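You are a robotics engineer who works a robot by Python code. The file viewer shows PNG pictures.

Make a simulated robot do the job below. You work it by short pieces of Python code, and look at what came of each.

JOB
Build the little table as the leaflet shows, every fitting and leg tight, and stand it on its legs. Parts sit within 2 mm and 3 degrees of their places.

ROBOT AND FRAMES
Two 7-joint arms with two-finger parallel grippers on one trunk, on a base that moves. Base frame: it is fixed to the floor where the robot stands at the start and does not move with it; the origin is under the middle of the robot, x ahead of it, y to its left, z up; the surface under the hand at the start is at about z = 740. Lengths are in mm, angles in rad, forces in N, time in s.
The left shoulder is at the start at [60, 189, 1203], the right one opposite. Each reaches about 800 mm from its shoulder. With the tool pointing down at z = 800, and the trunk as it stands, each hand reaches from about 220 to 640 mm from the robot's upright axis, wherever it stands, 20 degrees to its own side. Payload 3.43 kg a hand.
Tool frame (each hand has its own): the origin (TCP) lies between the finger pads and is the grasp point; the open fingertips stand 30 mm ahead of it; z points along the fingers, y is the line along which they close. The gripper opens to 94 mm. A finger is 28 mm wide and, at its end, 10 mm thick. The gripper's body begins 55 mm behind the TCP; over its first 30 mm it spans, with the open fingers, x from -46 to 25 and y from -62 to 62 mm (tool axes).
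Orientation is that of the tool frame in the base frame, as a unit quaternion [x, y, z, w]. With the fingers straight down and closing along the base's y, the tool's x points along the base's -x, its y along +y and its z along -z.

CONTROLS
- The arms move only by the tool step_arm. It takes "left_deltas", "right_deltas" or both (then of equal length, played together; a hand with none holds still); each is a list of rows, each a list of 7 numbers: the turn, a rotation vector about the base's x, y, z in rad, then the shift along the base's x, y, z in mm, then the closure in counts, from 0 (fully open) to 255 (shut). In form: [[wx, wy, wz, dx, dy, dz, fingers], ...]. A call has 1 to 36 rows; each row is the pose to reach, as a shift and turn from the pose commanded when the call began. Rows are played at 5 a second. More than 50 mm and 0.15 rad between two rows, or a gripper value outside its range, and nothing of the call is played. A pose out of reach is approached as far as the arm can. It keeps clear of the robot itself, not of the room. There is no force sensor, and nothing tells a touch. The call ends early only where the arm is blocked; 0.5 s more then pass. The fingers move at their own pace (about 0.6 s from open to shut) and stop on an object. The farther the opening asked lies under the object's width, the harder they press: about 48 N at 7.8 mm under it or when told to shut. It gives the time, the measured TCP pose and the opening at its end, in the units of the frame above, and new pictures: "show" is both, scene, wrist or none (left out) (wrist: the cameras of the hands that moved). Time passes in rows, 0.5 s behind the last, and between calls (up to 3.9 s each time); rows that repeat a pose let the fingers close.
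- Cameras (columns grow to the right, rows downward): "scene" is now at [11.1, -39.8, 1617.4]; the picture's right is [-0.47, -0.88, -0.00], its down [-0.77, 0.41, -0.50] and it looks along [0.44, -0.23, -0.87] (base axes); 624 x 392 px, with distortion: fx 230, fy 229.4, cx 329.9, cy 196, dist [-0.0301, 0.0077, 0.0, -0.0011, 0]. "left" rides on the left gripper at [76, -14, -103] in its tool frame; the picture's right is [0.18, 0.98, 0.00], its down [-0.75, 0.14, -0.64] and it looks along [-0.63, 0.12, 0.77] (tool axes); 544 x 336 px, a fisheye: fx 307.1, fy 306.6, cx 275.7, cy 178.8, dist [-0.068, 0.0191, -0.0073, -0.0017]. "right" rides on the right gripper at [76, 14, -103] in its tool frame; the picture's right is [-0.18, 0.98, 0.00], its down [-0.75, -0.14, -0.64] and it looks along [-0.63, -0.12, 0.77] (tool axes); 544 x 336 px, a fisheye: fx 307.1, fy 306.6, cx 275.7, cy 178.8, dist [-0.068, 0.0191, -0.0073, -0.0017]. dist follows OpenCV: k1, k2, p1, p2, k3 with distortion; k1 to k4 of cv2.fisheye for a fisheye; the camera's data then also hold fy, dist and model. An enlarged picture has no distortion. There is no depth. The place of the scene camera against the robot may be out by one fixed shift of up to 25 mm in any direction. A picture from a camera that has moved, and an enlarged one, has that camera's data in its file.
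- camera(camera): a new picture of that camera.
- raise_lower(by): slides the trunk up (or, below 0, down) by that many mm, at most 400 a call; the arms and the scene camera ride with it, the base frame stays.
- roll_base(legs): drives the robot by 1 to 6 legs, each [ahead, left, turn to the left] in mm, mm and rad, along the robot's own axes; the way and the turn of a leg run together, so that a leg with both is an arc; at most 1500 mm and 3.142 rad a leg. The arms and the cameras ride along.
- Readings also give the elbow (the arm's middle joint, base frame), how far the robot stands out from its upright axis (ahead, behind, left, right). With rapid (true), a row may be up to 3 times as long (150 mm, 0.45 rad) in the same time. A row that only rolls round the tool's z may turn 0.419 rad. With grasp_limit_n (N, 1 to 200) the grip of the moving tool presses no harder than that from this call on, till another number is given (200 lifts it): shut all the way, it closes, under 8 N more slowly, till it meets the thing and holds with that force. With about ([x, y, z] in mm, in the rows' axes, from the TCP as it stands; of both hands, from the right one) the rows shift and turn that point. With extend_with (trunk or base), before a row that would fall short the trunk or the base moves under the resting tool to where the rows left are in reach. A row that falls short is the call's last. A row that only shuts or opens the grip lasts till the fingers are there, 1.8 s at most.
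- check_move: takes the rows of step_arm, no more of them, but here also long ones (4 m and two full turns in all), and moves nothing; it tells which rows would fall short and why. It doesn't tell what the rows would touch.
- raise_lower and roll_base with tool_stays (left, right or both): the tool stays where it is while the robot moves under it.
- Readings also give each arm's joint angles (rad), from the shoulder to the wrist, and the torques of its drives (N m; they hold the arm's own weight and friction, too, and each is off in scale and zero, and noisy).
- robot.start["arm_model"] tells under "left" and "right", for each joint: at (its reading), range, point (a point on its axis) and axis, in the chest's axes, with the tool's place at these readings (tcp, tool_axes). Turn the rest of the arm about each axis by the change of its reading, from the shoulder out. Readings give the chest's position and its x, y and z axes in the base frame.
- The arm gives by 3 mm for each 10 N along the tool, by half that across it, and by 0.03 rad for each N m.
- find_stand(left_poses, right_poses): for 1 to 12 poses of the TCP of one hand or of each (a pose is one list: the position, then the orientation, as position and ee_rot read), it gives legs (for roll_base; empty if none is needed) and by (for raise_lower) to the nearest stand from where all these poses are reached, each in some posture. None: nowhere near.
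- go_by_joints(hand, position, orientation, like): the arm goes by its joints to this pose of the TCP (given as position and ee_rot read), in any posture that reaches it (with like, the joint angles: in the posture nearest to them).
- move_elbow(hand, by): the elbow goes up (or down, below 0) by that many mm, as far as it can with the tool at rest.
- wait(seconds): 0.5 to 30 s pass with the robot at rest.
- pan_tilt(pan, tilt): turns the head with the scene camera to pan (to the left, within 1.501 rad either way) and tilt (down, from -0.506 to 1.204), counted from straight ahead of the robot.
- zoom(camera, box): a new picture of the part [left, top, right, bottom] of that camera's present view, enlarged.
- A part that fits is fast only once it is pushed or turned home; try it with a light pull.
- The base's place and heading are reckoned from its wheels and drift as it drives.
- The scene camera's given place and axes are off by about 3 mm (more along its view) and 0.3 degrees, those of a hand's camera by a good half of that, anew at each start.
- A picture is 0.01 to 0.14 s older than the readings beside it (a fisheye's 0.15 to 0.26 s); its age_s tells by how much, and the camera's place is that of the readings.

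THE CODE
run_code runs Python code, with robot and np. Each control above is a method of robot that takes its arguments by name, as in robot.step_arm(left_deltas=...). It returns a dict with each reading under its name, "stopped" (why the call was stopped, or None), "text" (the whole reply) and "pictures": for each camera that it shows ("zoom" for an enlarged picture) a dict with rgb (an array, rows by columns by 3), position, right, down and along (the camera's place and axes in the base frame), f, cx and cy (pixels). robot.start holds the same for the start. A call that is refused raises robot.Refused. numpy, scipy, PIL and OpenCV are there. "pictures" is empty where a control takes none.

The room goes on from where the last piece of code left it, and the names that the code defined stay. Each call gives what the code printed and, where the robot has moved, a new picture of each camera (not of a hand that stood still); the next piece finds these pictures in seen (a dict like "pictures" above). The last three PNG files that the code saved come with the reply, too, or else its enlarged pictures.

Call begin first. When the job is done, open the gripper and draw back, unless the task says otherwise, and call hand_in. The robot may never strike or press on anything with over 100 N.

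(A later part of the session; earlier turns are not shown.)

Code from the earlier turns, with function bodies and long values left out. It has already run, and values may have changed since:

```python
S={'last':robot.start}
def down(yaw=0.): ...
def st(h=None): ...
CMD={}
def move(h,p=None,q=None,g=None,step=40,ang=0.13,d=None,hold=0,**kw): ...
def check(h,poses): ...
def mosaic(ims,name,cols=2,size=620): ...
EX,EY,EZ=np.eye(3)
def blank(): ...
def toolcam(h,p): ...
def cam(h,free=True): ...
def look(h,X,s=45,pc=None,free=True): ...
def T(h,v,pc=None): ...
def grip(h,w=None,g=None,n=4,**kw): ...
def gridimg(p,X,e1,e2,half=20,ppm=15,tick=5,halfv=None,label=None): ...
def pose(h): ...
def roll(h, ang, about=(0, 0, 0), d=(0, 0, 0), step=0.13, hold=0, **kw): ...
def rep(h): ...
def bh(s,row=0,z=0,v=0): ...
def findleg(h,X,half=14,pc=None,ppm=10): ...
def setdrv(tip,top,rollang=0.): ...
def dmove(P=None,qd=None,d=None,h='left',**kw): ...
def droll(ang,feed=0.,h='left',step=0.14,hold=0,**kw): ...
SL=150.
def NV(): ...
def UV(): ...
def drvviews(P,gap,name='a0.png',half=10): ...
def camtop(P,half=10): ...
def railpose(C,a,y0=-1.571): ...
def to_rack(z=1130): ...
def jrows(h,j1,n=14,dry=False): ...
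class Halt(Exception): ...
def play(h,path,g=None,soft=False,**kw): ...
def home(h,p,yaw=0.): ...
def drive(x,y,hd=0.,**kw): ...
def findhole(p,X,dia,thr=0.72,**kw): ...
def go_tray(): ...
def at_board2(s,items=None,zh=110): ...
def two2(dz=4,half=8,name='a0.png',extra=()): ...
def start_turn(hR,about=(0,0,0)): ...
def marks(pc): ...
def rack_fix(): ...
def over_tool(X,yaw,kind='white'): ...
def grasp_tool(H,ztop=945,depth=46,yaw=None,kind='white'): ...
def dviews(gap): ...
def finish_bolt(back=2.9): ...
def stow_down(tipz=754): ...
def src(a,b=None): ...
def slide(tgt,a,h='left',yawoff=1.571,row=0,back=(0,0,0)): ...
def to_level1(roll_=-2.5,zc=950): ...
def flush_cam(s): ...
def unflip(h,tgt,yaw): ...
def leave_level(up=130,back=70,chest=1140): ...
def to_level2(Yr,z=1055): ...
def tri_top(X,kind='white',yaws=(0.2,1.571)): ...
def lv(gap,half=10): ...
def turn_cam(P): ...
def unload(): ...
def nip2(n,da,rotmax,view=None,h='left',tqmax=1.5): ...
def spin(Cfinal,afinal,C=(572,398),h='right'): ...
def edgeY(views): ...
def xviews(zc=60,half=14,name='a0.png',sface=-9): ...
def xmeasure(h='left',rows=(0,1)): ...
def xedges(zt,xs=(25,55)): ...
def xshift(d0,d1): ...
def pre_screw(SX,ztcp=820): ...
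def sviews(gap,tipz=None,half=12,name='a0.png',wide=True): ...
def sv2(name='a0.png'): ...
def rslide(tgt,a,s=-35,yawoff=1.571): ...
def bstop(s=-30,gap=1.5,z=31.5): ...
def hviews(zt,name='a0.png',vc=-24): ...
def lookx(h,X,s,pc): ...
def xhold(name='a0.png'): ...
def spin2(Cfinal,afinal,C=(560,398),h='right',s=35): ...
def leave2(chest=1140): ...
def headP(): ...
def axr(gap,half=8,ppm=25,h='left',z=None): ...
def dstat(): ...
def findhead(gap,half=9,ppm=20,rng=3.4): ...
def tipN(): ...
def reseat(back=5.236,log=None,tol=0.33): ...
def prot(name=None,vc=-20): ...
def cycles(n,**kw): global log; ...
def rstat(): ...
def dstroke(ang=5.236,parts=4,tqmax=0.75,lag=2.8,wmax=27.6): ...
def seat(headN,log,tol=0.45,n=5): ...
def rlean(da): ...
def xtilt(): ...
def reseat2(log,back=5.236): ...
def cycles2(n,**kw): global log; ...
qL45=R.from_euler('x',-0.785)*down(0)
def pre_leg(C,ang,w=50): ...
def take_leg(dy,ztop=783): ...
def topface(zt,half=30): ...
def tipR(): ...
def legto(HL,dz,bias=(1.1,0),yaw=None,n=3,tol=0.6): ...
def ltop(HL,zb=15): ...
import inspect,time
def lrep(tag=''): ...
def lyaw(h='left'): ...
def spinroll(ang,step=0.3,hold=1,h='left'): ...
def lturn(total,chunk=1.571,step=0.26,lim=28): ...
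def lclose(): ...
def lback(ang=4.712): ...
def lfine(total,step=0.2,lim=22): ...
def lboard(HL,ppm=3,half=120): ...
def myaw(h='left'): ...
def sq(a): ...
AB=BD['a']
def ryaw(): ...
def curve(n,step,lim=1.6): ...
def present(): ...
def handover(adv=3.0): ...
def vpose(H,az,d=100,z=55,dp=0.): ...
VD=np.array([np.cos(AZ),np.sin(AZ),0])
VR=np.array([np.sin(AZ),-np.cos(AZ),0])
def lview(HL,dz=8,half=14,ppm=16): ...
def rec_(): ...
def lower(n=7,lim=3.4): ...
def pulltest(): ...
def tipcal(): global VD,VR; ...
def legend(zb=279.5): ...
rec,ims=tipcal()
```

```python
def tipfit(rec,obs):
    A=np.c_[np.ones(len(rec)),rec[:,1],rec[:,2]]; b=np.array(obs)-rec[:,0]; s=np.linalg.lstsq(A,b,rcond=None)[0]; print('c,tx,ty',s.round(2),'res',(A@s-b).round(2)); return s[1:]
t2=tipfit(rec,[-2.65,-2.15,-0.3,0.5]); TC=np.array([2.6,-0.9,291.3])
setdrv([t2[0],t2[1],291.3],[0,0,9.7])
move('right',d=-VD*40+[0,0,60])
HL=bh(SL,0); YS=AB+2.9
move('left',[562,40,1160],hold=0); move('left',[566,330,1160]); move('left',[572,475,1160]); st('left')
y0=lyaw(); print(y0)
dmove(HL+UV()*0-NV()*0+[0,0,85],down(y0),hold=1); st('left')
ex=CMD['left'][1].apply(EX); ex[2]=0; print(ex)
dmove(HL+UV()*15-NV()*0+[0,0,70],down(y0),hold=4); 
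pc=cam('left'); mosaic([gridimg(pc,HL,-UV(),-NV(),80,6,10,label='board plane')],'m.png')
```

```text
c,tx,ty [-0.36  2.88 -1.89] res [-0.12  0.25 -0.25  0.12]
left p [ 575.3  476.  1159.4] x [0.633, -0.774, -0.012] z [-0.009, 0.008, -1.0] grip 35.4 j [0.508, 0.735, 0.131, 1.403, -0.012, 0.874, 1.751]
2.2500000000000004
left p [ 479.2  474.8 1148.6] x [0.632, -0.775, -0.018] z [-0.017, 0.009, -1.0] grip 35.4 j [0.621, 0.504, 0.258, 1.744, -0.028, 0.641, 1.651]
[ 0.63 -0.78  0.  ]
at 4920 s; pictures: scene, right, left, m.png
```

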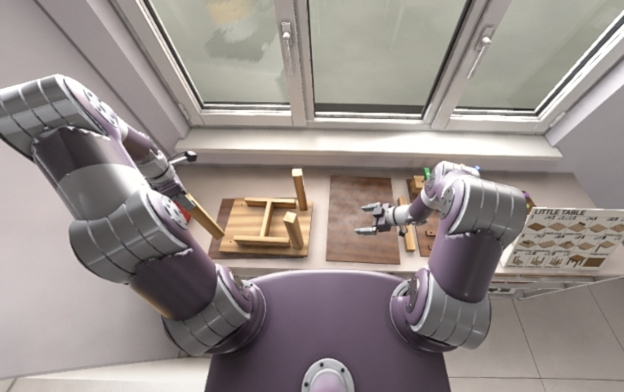

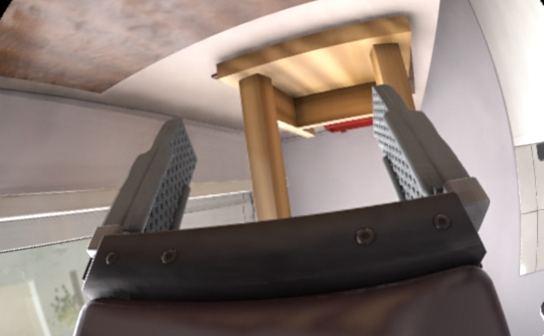

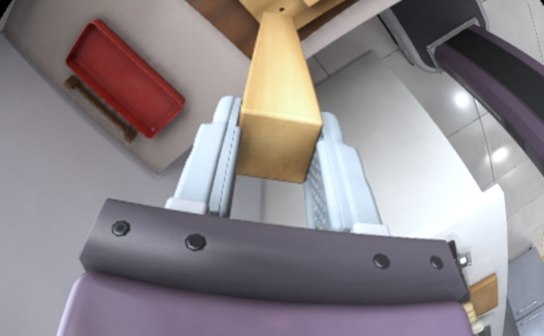

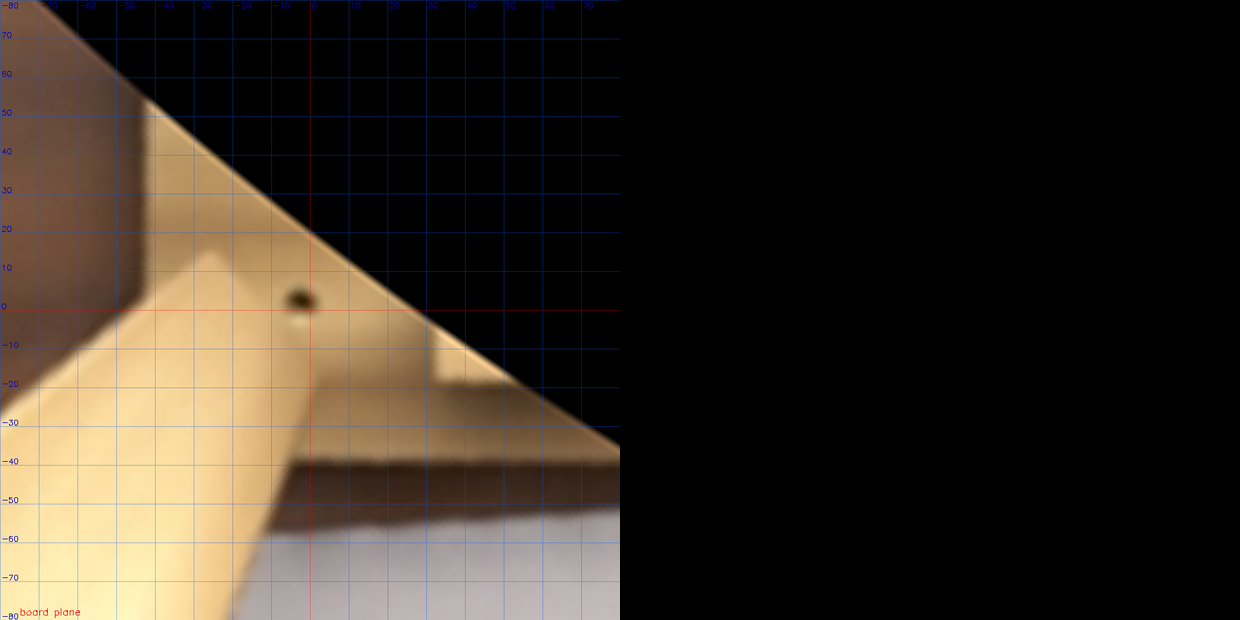

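```python
HL=HL+UV()*2.5+NV()*1.0
y0=y0+1.2
dmove(HL+UV()*6-NV()*30+[0,0,70],down(y0)); dmove(HL+UV()*6-NV()*30+[0,0,6],step=15,hold=4); lrep()
def tipC(): p,q=pose('left'); return p+q.apply(TC)
def holeC():
    f=findleg('left',HL,half=10); print('hole (camera) N %.1f U %.1f'%((f-HL)@NV(),(f-HL)@UV())); return f
HC=holeC()
z=look('left',HL,70,free=False)
mosaic([gridimg(z,HL,-UV(),-NV(),24,12,2,label='board plane'),legend()],'m.png')
```

```text
tip N -32.2 U 3.3 Z 6.4 | err N -0.4 U -0.4 Z 0.4 | rot [-5. -9. -2.] tq7 0.01 j7 2.742 w 35.4
hole (camera) N 0.1 U -0.4
at 4924 s; pictures: scene, left, m.png
```

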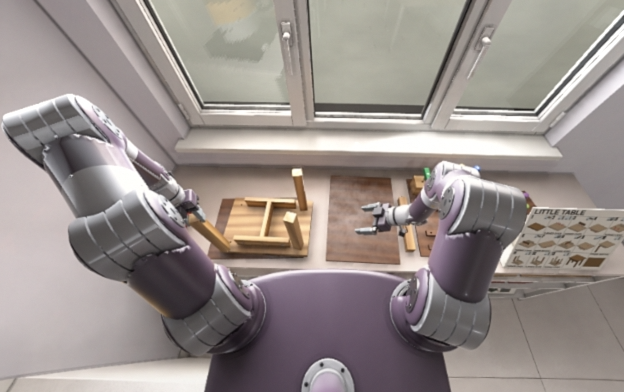

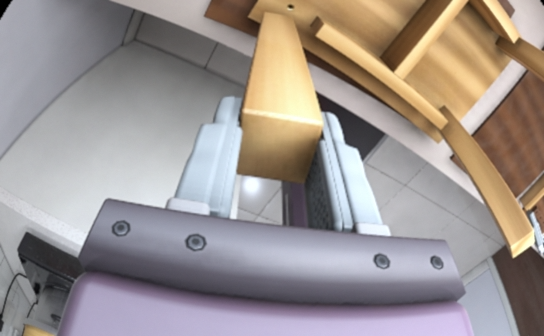

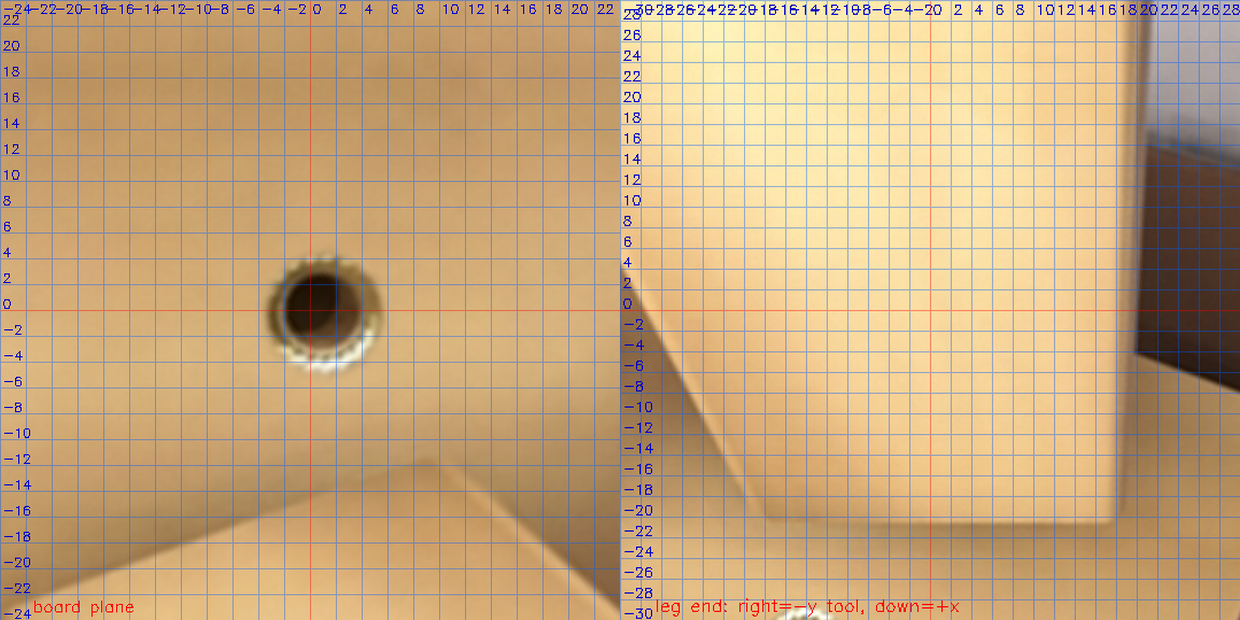

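```python
HC=HL-UV()*1.0-NV()*0.2
def legtoC(HC,dz,n=4,tol=0.5):
    dmove(d=np.r_[(HC-tipC())[:2],0],step=8,hold=1); dmove(d=[0,0,HC[2]+dz-tipC()[2]],hold=2)
    for k in range(n):
        e=HC-tipC(); e[2]=0
        if np.abs(e).max()<tol: break
        dmove(d=e*0.7,hold=2)
    dmove(d=[0,0,0],hold=2); t_=tipC()-HL; print('tipC N %.1f U %.1f Z %.1f'%(t_@NV(),t_@UV(),t_[2]))
z=look('left',HL,100,free=False); a=gridimg(z,HL,-UV(),-NV(),48,7,4,label='before: board plane')
legtoC(HC,3); lrep()
z=look('left',HL,100,free=False); b=gridimg(z,HL,-UV(),-NV(),48,7,4,label='after: board plane')
mosaic([a,b],'m.png')
```

```text
tipC N -0.3 U -0.9 Z 1.8
 tip N -0.4 U 0.2 Z 1.8 | err N -0.5 U 1.5 Z -0.1 | rot [-5. -9. -2.] tq7 -0.01 j7 2.801 w 35.4
at 4928 s; pictures: scene, left, m.png
```

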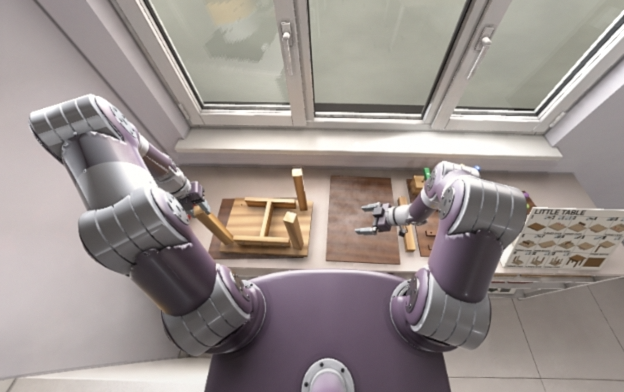

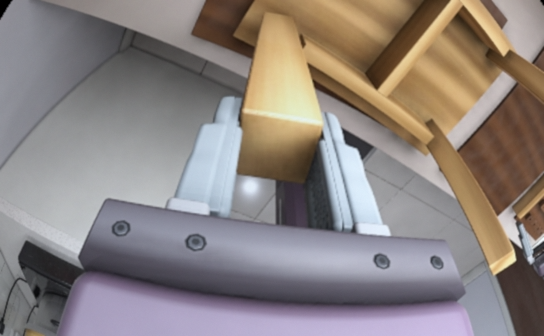

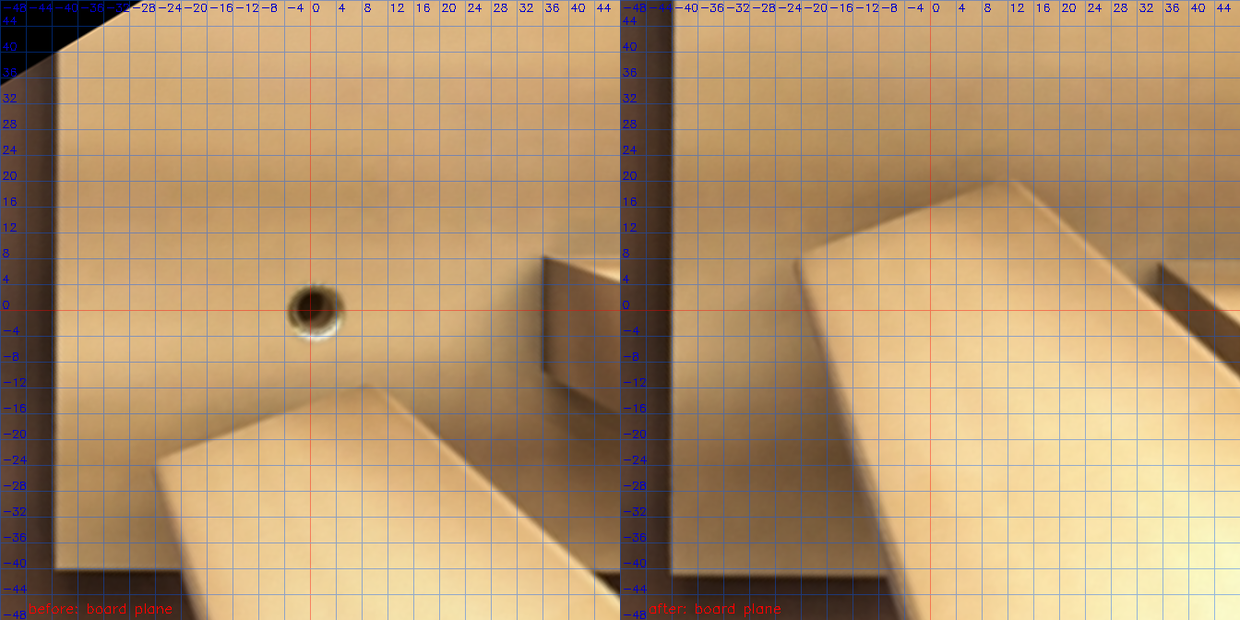

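```python
dmove(d=UV()*0.5-NV()*0.8,hold=2); lrep()
lower(lim=3.0); t_=tipC()-HL; print('tipC N %.1f U %.1f Z %.1f'%(t_@NV(),t_@UV(),t_[2]))
z=look('left',HL,100,free=False); b=gridimg(z,HL,-UV(),-NV(),48,7,4,label='after: board plane')
mosaic([b,legend()],'m.png')
```

```text
tip N -0.3 U 0.2 Z 1.8 | err N 0.4 U 1.0 Z -0.1 | rot [-5. -9. -2.] tq7 0.04 j7 2.801 w 35.4
 tip N -0.4 U 1.4 Z 0.9 | err N 0.3 U 2.2 Z 0.2 | rot [-5. -9. -2.] tq7 0.03 j7 2.801 w 35.4
 tip N 1.2 U 1.0 Z 0.5 | err N 1.9 U 1.8 Z 1.0 | rot [-5. -9. -2.] tq7 0.06 j7 2.801 w 35.4
 tip N -1.0 U -0.9 Z 0.1 | err N -0.3 U -0.1 Z 1.8 | rot [-5. -9. -2.] tq7 0.0 j7 2.801 w 35.4
 tip N -0.7 U 0.2 Z -1.1 | err N 0.8 U 0.8 Z 1.8 | rot [ -3. -11.  -2.] tq7 -0.19 j7 2.808 w 35.4
 tip N -0.7 U 1.4 Z -1.6 | err N 0.8 U 0.6 Z 2.5 | rot [ 1. -9. -2.] tq7 -0.07 j7 2.812 w 35.4
 tip N -0.9 U 1.3 Z -1.6 | err N 0.6 U 0.5 Z 3.7 | rot [ 1. -9. -2.] tq7 0.01 j7 2.812 w 35.4
tipC N -0.7 U 0.3 Z -1.6
at 4933 s; pictures: scene, left, m.png
```

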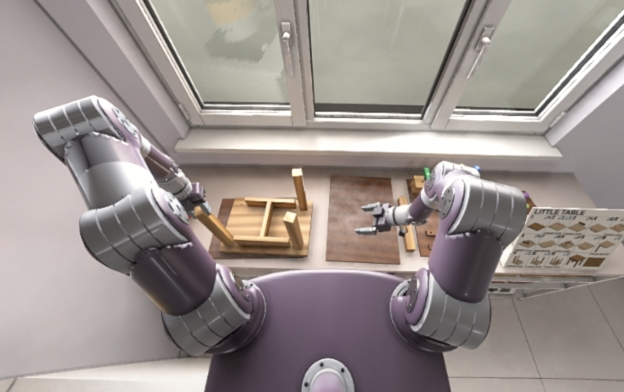

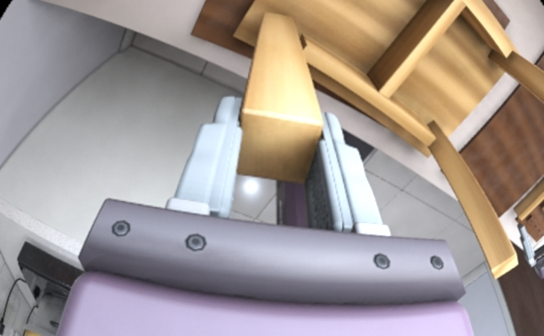

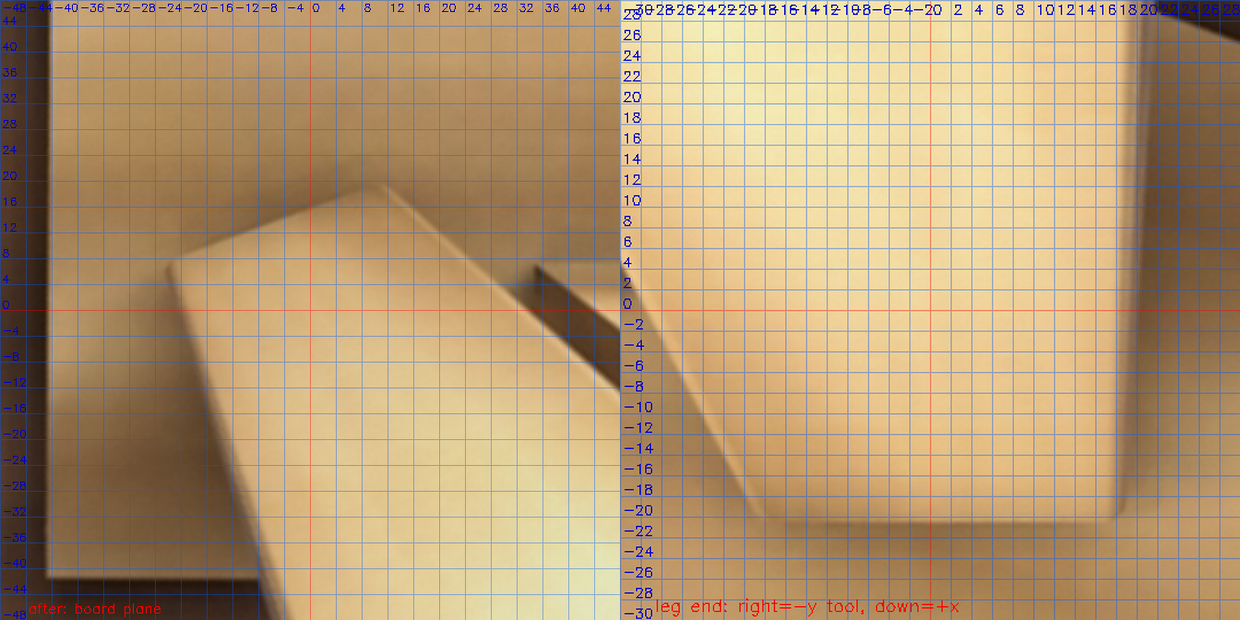

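```python
TURN=0; dmove(d=-NV()*0.4+[0,0,-0.5])
for k in range(6):
    droll(0.945,feed=0.19,step=0.12,hold=1); TURN+=0.945; lrep(k)
    if abs(dstat()['rot'])>35: break
pulltest(); dmove(d=[0,0,-3.4],hold=2); lrep(); blank()
```

```text
0 tip N -0.7 U 2.2 Z -1.9 | err N 0.2 U 0.7 Z 4.1 | rot [-3. -5. -6.] tq7 -0.03 j7 1.892 w 35.4
1 tip N 1.0 U 2.4 Z -2.3 | err N 1.5 U 0.1 Z 3.9 | rot [-4. -3. -9.] tq7 0.06 j7 0.962 w 35.4
2 tip N 1.7 U -1.3 Z -3.6 | err N 0.8 U -1.7 Z 2.8 | rot [  3.   2. -10.] tq7 -0.02 j7 -0.01 w 35.4
3 tip N 0.5 U -1.5 Z -3.2 | err N 0.6 U -0.5 Z 3.3 | rot [ 9.  0. -8.] tq7 -0.03 j7 -0.991 w 35.4
4 tip N -0.3 U -2.5 Z -3.2 | err N 0.9 U 0.3 Z 3.5 | rot [ 12. -12.  -7.] tq7 -0.02 j7 -1.951 w 35.4
5 tip N -1.0 U -0.7 Z -3.4 | err N 0.8 U 0.0 Z 3.5 | rot [  3. -11.  -7.] tq7 -0.06 j7 -2.873 w 35.4
pull tip N -1.5 U -0.6 Z -2.7 | err N 0.3 U 0.9 Z -2.6 | rot [  1. -13.  -7.] tq7 -0.06 j7 -2.885 w 35.4
rose 0.7 of 6.8
 tip N -1.2 U -0.5 Z -2.7 | err N 0.2 U 0.6 Z 0.8 | rot [  1. -11.  -7.] tq7 -0.06 j7 -2.883 w 35.4
at 4949 s; pictures: scene, left, n.png
```

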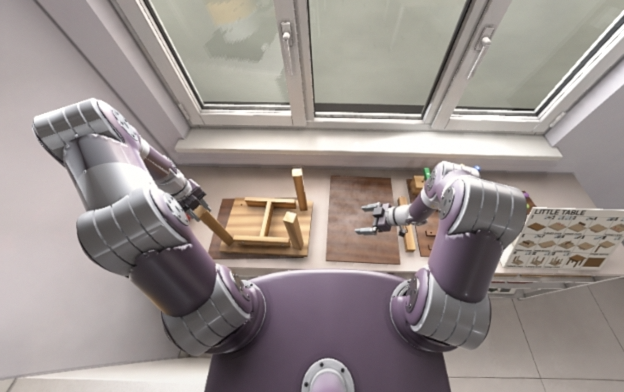

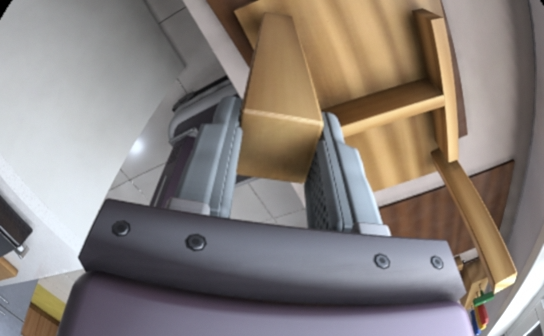

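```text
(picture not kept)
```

```python
grip('left',42,n=4); a0=topface(10)
grip('left',66,n=4); y0=lyaw(); p=CMD['left'][0].copy()
move('left',p,down(y0),hold=4); lrep(); a=topface(10)
spinroll(-4.712,hold=4); lrep(); b=topface(10)
mosaic([a0,a,b],'m.png')
```

```text
tip N -0.1 U 4.6 Z -2.7 | err N -0.0 U 1.1 Z 0.8 | rot [-1. -6. -9.] tq7 -0.05 j7 -2.862 w 66.5
 tip N 4.0 U 2.7 Z -1.9 | err N 2.1 U -0.0 Z 1.6 | rot [-1. -9. -9.] tq7 -0.05 j7 1.883 w 66.5
at 4957 s; pictures: scene, left, m.png
```

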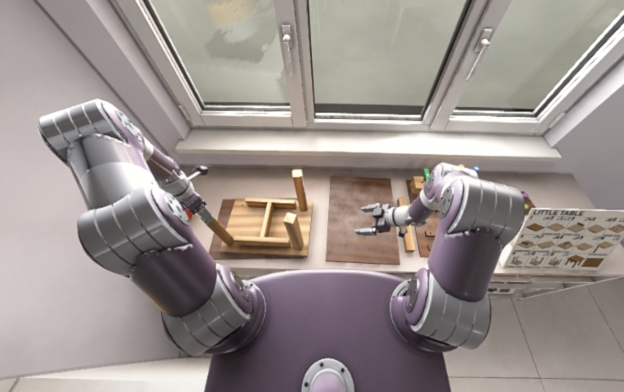

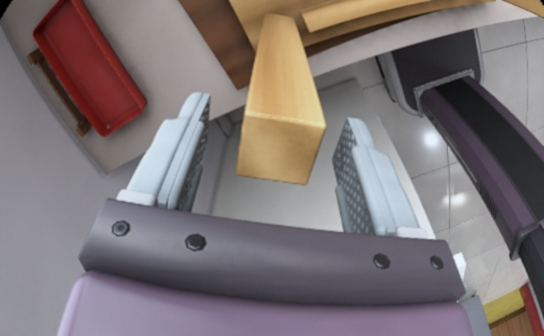

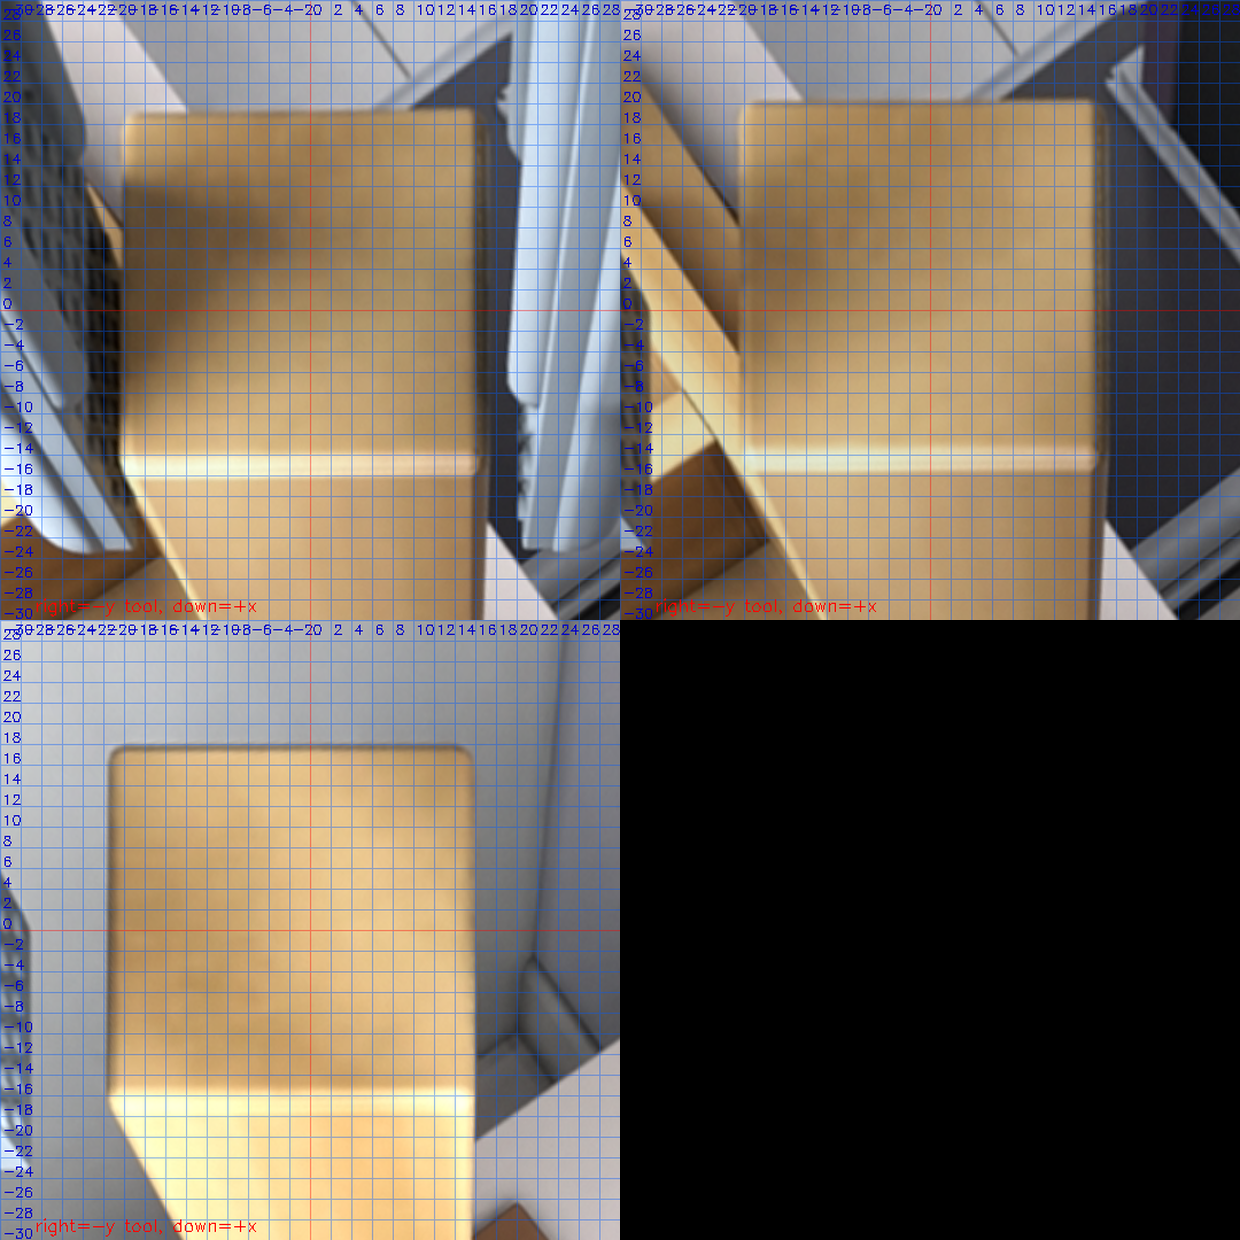

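```python
move('left',d=CMD['left'][1].apply([0.2,2.0,0]),hold=1)
for k in range(9):
    if k: lback()
    lclose(); d,ok=lturn(4.712); TURN+=d
    if not ok: break
lrep(); a=topface(10)
if ok: lback(); lclose(); d,ok=lturn(4.712,chunk=0.4,lim=18); TURN+=d
for k in range(2):
    if not ok: break
    lback(); lclose(); d,ok=lfine(4.712,step=0.1,lim=17); TURN+=d
print(TURN,'past square',-sq(myaw()-AB),dstat()); lrep()
z=look('left',HL,110,free=False)
mosaic([gridimg(z,HL,-UV(),-NV(),60,8,4,halfv=60,label='board plane'),a,topface(10)],'m.png')
```

```text
turned 4.71 [(0.03, 7), (0.02, 2), (-0.01, 4)] w 35.4 errZ -1.1
turned 4.71 [(-0.03, 1), (-0.02, 5), (0.05, 7)] w 35.4 errZ -0.2
turned 4.71 [(-0.01, 5), (0.02, 5), (0.0, 2)] w 35.3 errZ 0.6
turned 4.71 [(0.0, 7), (0.0, -1), (0.02, 9)] w 35.5 errZ -0.4
turned 4.71 [(0.07, 3), (0.05, 6), (0.0, 2)] w 35.4 errZ 0.1
turned 4.71 [(-0.05, 5), (0.02, 5), (-0.01, 4)] w 35.4 errZ -0.2
turned 4.71 [(0.0, 3), (-0.03, 6), (0.06, 6)] w 35.8 errZ 0.6
turned 4.71 [(0.04, 9), (-0.04, 2), (0.0, 0)] w 35.3 errZ 0.7
turned 4.71 [(-0.04, 5), (-0.02, 5), (-0.04, 7)] w 35.6 errZ 1.2
 tip N 0.1 U 0.7 Z -9.8 | err N 0.3 U -0.1 Z 1.2 | rot [-5. -7. -7.] tq7 -0.04 j7 -2.866 w 35.6
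turned 4.71 [(0.0, 6), (0.08, 7), (-0.03, 10), (0.08, 7), (-0.02, 6), (0.13, 7), (-0.01, 8), (-0.05, 5), (0.04, 8), (0.02, 4), (-0.05, 8), (-0.04, 4)] w 35.8 errZ 1.3
TORQUE [(2.7, -0.07, 4), (2.8, -0.02, 5), (2.9, 0.04, 4), (3.0, 0.01, 5), (3.1, -0.33, 15), (3.2, -1.01, 39)]
55.99000000000001 past square 0.6262241833272533 {'tq': -1.01, 'rot': 39, 'lag': -1.4, 'w': 35.4, 'j7': -1.342, 'rw': 94.1}
 tip N 1.2 U -1.4 Z -12.3 | err N 1.4 U 0.5 Z 0.6 | rot [ -2. -13. -39.] tq7 -1.01 j7 -1.342 w 35.4
at 5112 s; pictures: scene, left, m.png
```

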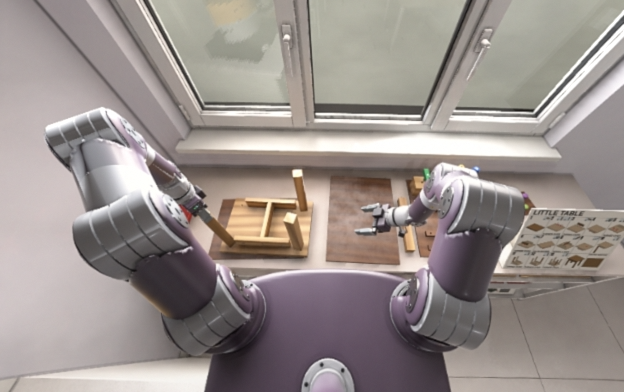

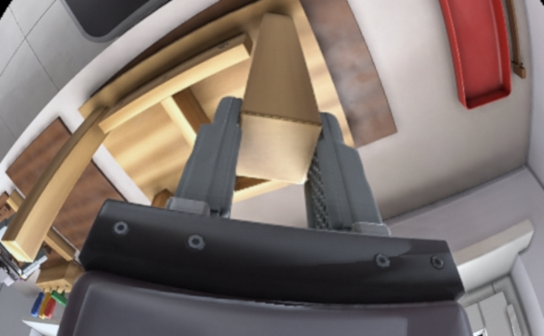

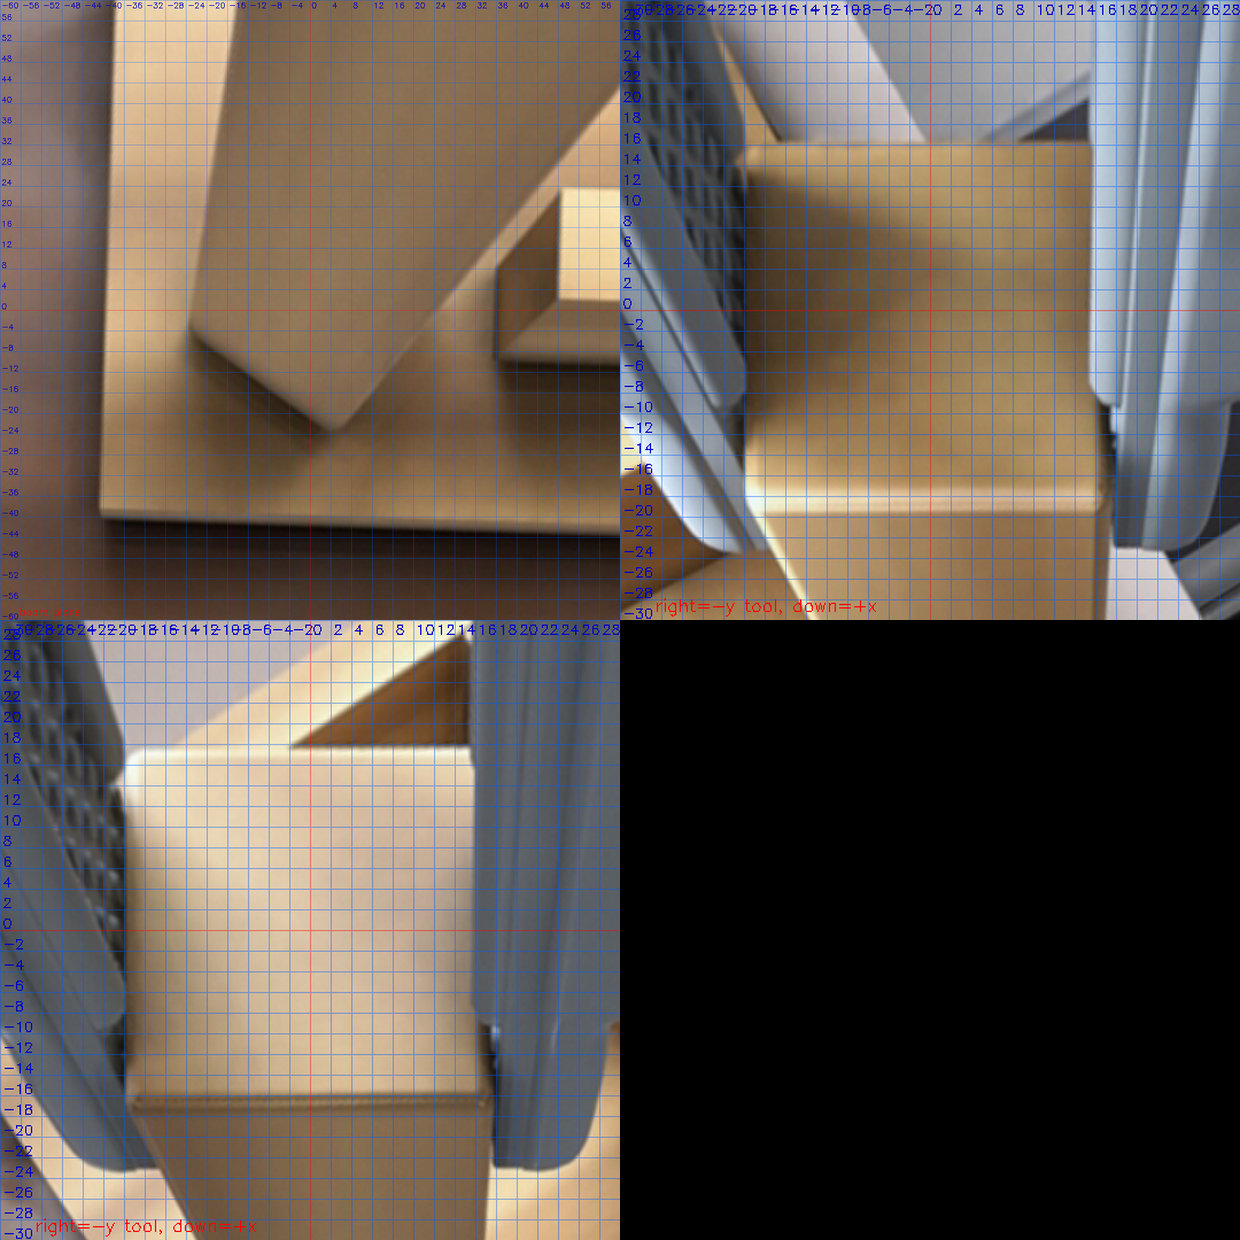

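```python
t0=time.time()
PHI=TURN   # commanded leg angle since the first start
def j7(): return S['last']['left_joint angles'][6]
def lunturn(a):
    global PHI
    n=int(np.ceil(a/2.4))
    for k in range(n): roll('left',-a/n,step=0.26,hold=1 if k==n-1 else 0)
    PHI-=a; s=dstat(); print('phi %.2f'%PHI,s['tq'],s['rot'],s['w'],s['j7'],'errZ %.1f'%(pose('left')[0]-CMD['left'][0])[2])
    if abs(s['rot'])>25: raise Halt('torque')
def lfwd(a,dz):
    grip('left',66,n=4); move('left',d=[0,0,dz]); spinroll(a,step=0.38,hold=2); lclose()
roll('left',-0.3,step=0.06,hold=1); PHI-=0.3; print(dstat())
lunturn(2.9)   # to j7 about 1.86
while PHI-4.712>4.0:
    lfwd(4.712,0.94); lunturn(4.712)
print(PHI,j7(),time.time()-t0); lrep(); mosaic([topface(10)],'m.png')
```

```text
{'tq': 0.09, 'rot': 4, 'lag': -1.5, 'w': 35.4, 'j7': -1.073, 'rw': 94.1}
phi 52.79 0.05 9 35.4 1.883 errZ 1.3
phi 48.08 0.04 6 35.4 1.873 errZ 1.5
phi 43.37 -0.02 11 35.6 1.878 errZ 3.0
phi 38.65 0.0 9 35.3 1.892 errZ 0.8
phi 33.94 0.06 5 35.5 1.885 errZ 2.2
phi 29.23 0.05 9 35.4 1.887 errZ 3.0
phi 24.52 -0.04 12 35.6 1.881 errZ 2.0
phi 19.81 0.0 5 35.6 1.876 errZ 2.0
phi 15.09 -0.02 11 35.5 1.878 errZ 2.1
phi 10.38 -0.03 9 35.2 1.883 errZ 2.2
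phi 5.67 0.02 8 35.2 1.888 errZ 2.4
5.670000000000009 1.888 146.54314613342285
 tip N 1.4 U 2.0 Z -1.1 | err N 1.1 U 0.4 Z 2.4 | rot [ -0. -12.  -8.] tq7 0.02 j7 1.888 w 35.2
at 5235 s; pictures: scene, left, m.png
```

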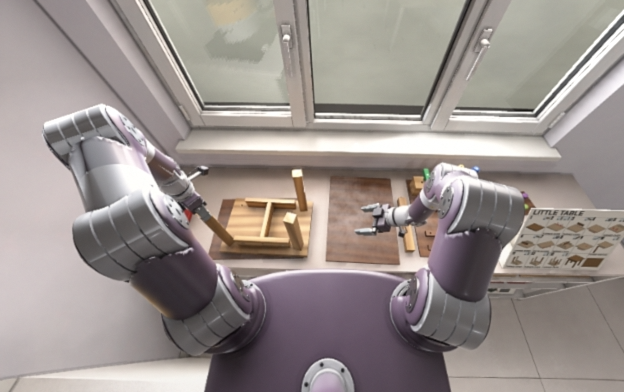

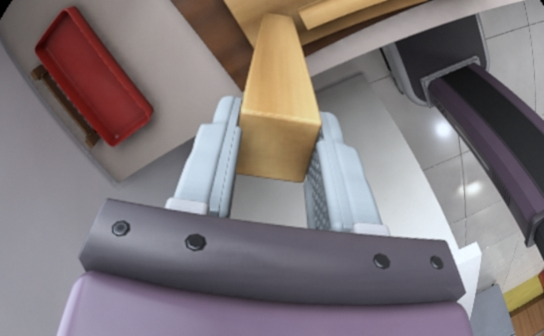

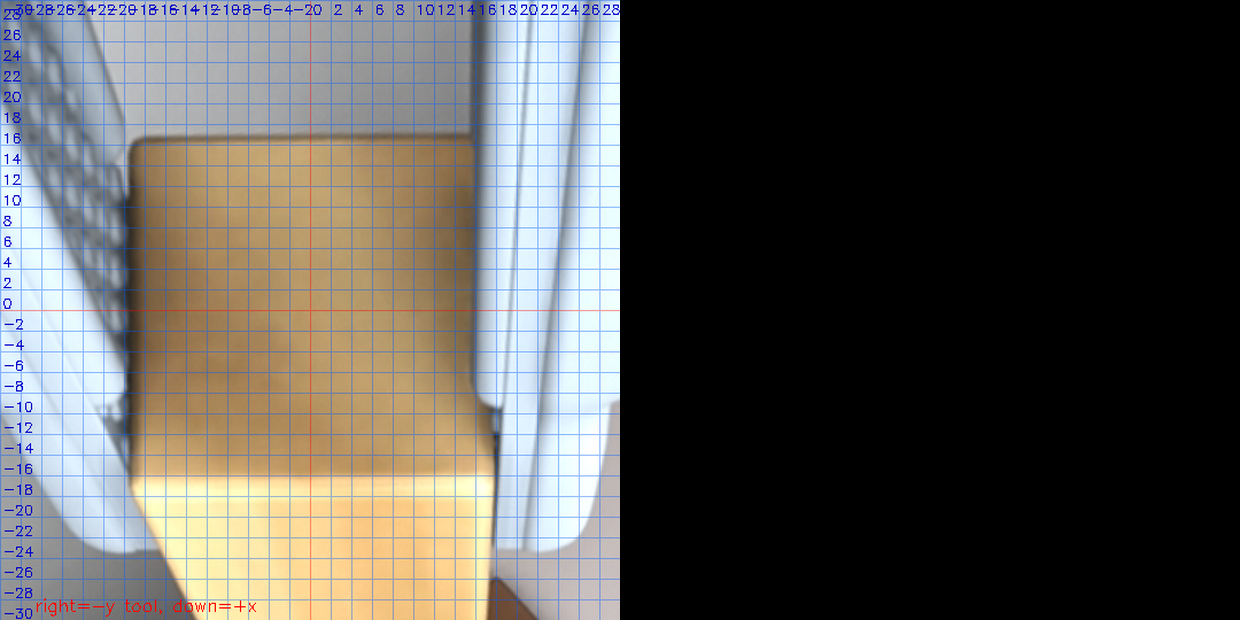

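```python
lfwd(1.571,0.3); lunturn(1.571)
grip('left',42,n=4); a=topface(10); lrep('open')
lfwd(4.712,0.3); lrep('regrip'); b=topface(10)
move('left',d=[0,0,-1.0])
for k in range(4):
    roll('left',-5.72/4,step=0.15,d=[0,0,0.25],hold=1); PHI-=5.72/4; lrep('%.2f'%PHI)
z0=pose('left')[0][2]
for k in range(4):
    move('left',d=[0,0,1.5],hold=1); lrep('up')
    if pose('left')[0][2]-z0>1.5: break
mosaic([a,b],'m.png')
```

```text
phi 4.10 0.02 9 35.5 1.874 errZ 1.3
open tip N 3.1 U 1.9 Z -3.4 | err N 1.5 U 0.9 Z -0.2 | rot [ 0. -7. -6.] tq7 0.01 j7 1.873 w 42.1
regrip tip N -3.0 U 1.1 Z -1.1 | err N -0.3 U 1.1 Z 1.8 | rot [  1. -14. -11.] tq7 0.03 j7 -2.857 w 35.5
2.67 tip N -0.2 U -2.4 Z -1.8 | err N 1.3 U -0.2 Z 1.9 | rot [  2. -11.  -3.] tq7 0.08 j7 -1.452 w 35.5
1.24 tip N 3.9 U -1.5 Z -1.7 | err N 1.8 U -0.4 Z 1.7 | rot [  1. -14.  -7.] tq7 -0.02 j7 0.002 w 35.5
-0.19 tip N 3.3 U 1.8 Z -1.4 | err N 1.8 U -0.5 Z 1.8 | rot [  3. -14.  -9.] tq7 0.02 j7 1.473 w 35.5
-1.62 tip N 0.2 U 1.3 Z -1.5 | err N 1.4 U -0.6 Z 1.4 | rot [  1. -10.  -6.] tq7 -0.01 j7 2.871 w 35.5
up tip N -0.6 U 2.4 Z -1.7 | err N 0.9 U -0.1 Z -0.3 | rot [  3. -10.  -4.] tq7 0.03 j7 2.882 w 35.5
up tip N 0.9 U 2.0 Z -1.1 | err N 1.5 U -0.1 Z -1.2 | rot [ 1. -8. -2.] tq7 -0.02 j7 2.873 w 35.5
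up tip N 1.5 U 2.4 Z 2.3 | err N 1.1 U 1.0 Z 0.7 | rot [-2. -6. -0.] tq7 -0.01 j7 2.862 w 35.5
at 5261 s; pictures: scene, left, m.png
```

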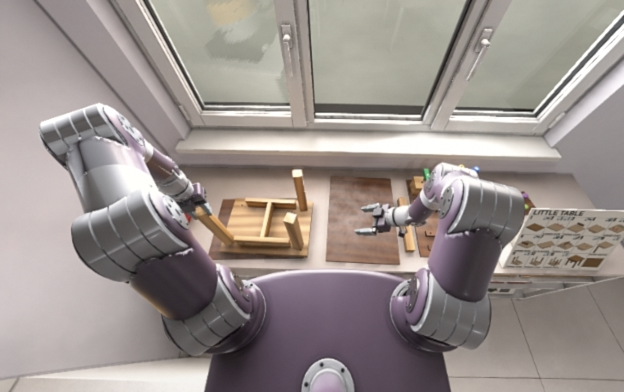

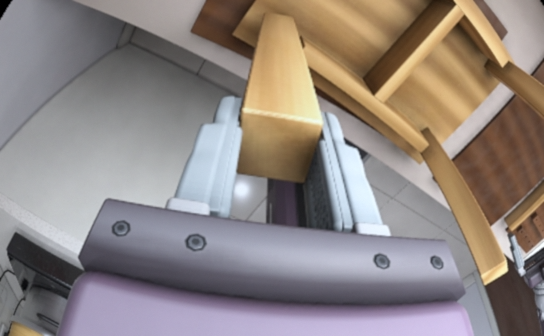

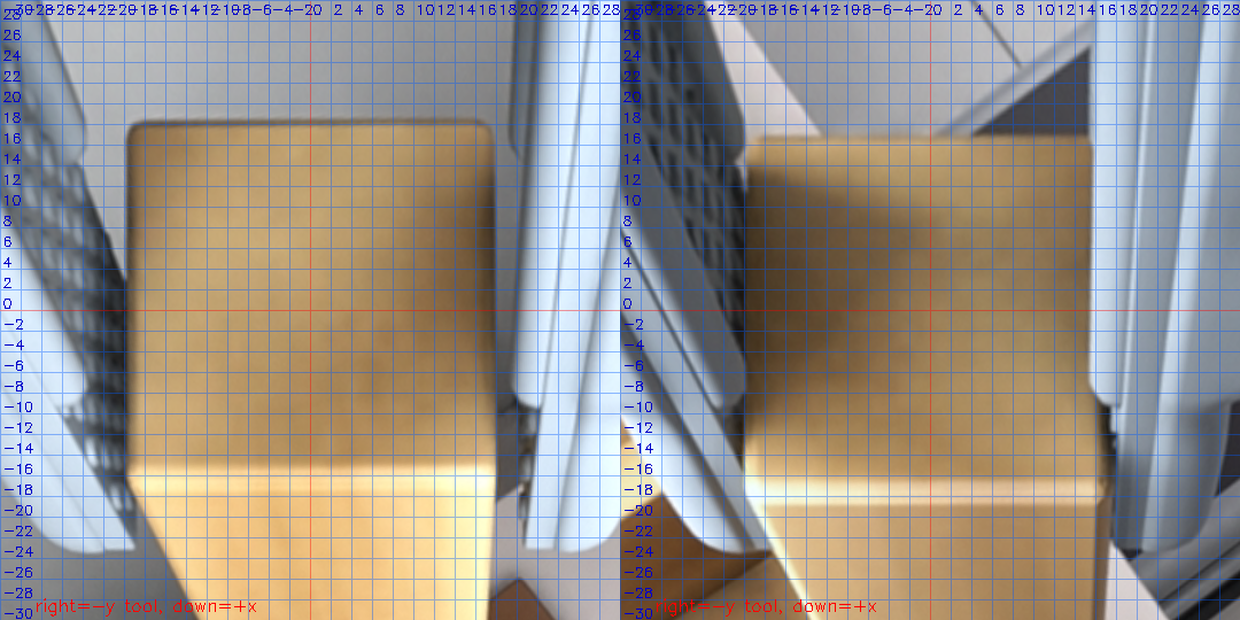

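```python
print((lyaw()-AB)%(2*np.pi))
move('left',d=[0,0,1.0]); roll('left',(lyaw()-AB)%(2*np.pi)-2.64,hold=4); print(lyaw()-AB,myaw()-AB); lrep()
z=look('left',HL,100,free=False); b=gridimg(z,HL,-UV(),-NV(),48,7,4,label='board plane')
mosaic([b,legend(280),topface(10)],'m.png')
```

```text
3.5429832560181684
2.6400000000000006 2.646464501803959
 tip N 0.7 U 0.9 Z 2.7 | err N -0.1 U 0.8 Z 0.1 | rot [-4. -7. -6.] tq7 0.07 j7 1.97 w 35.5
at 5264 s; pictures: scene, left, m.png
```

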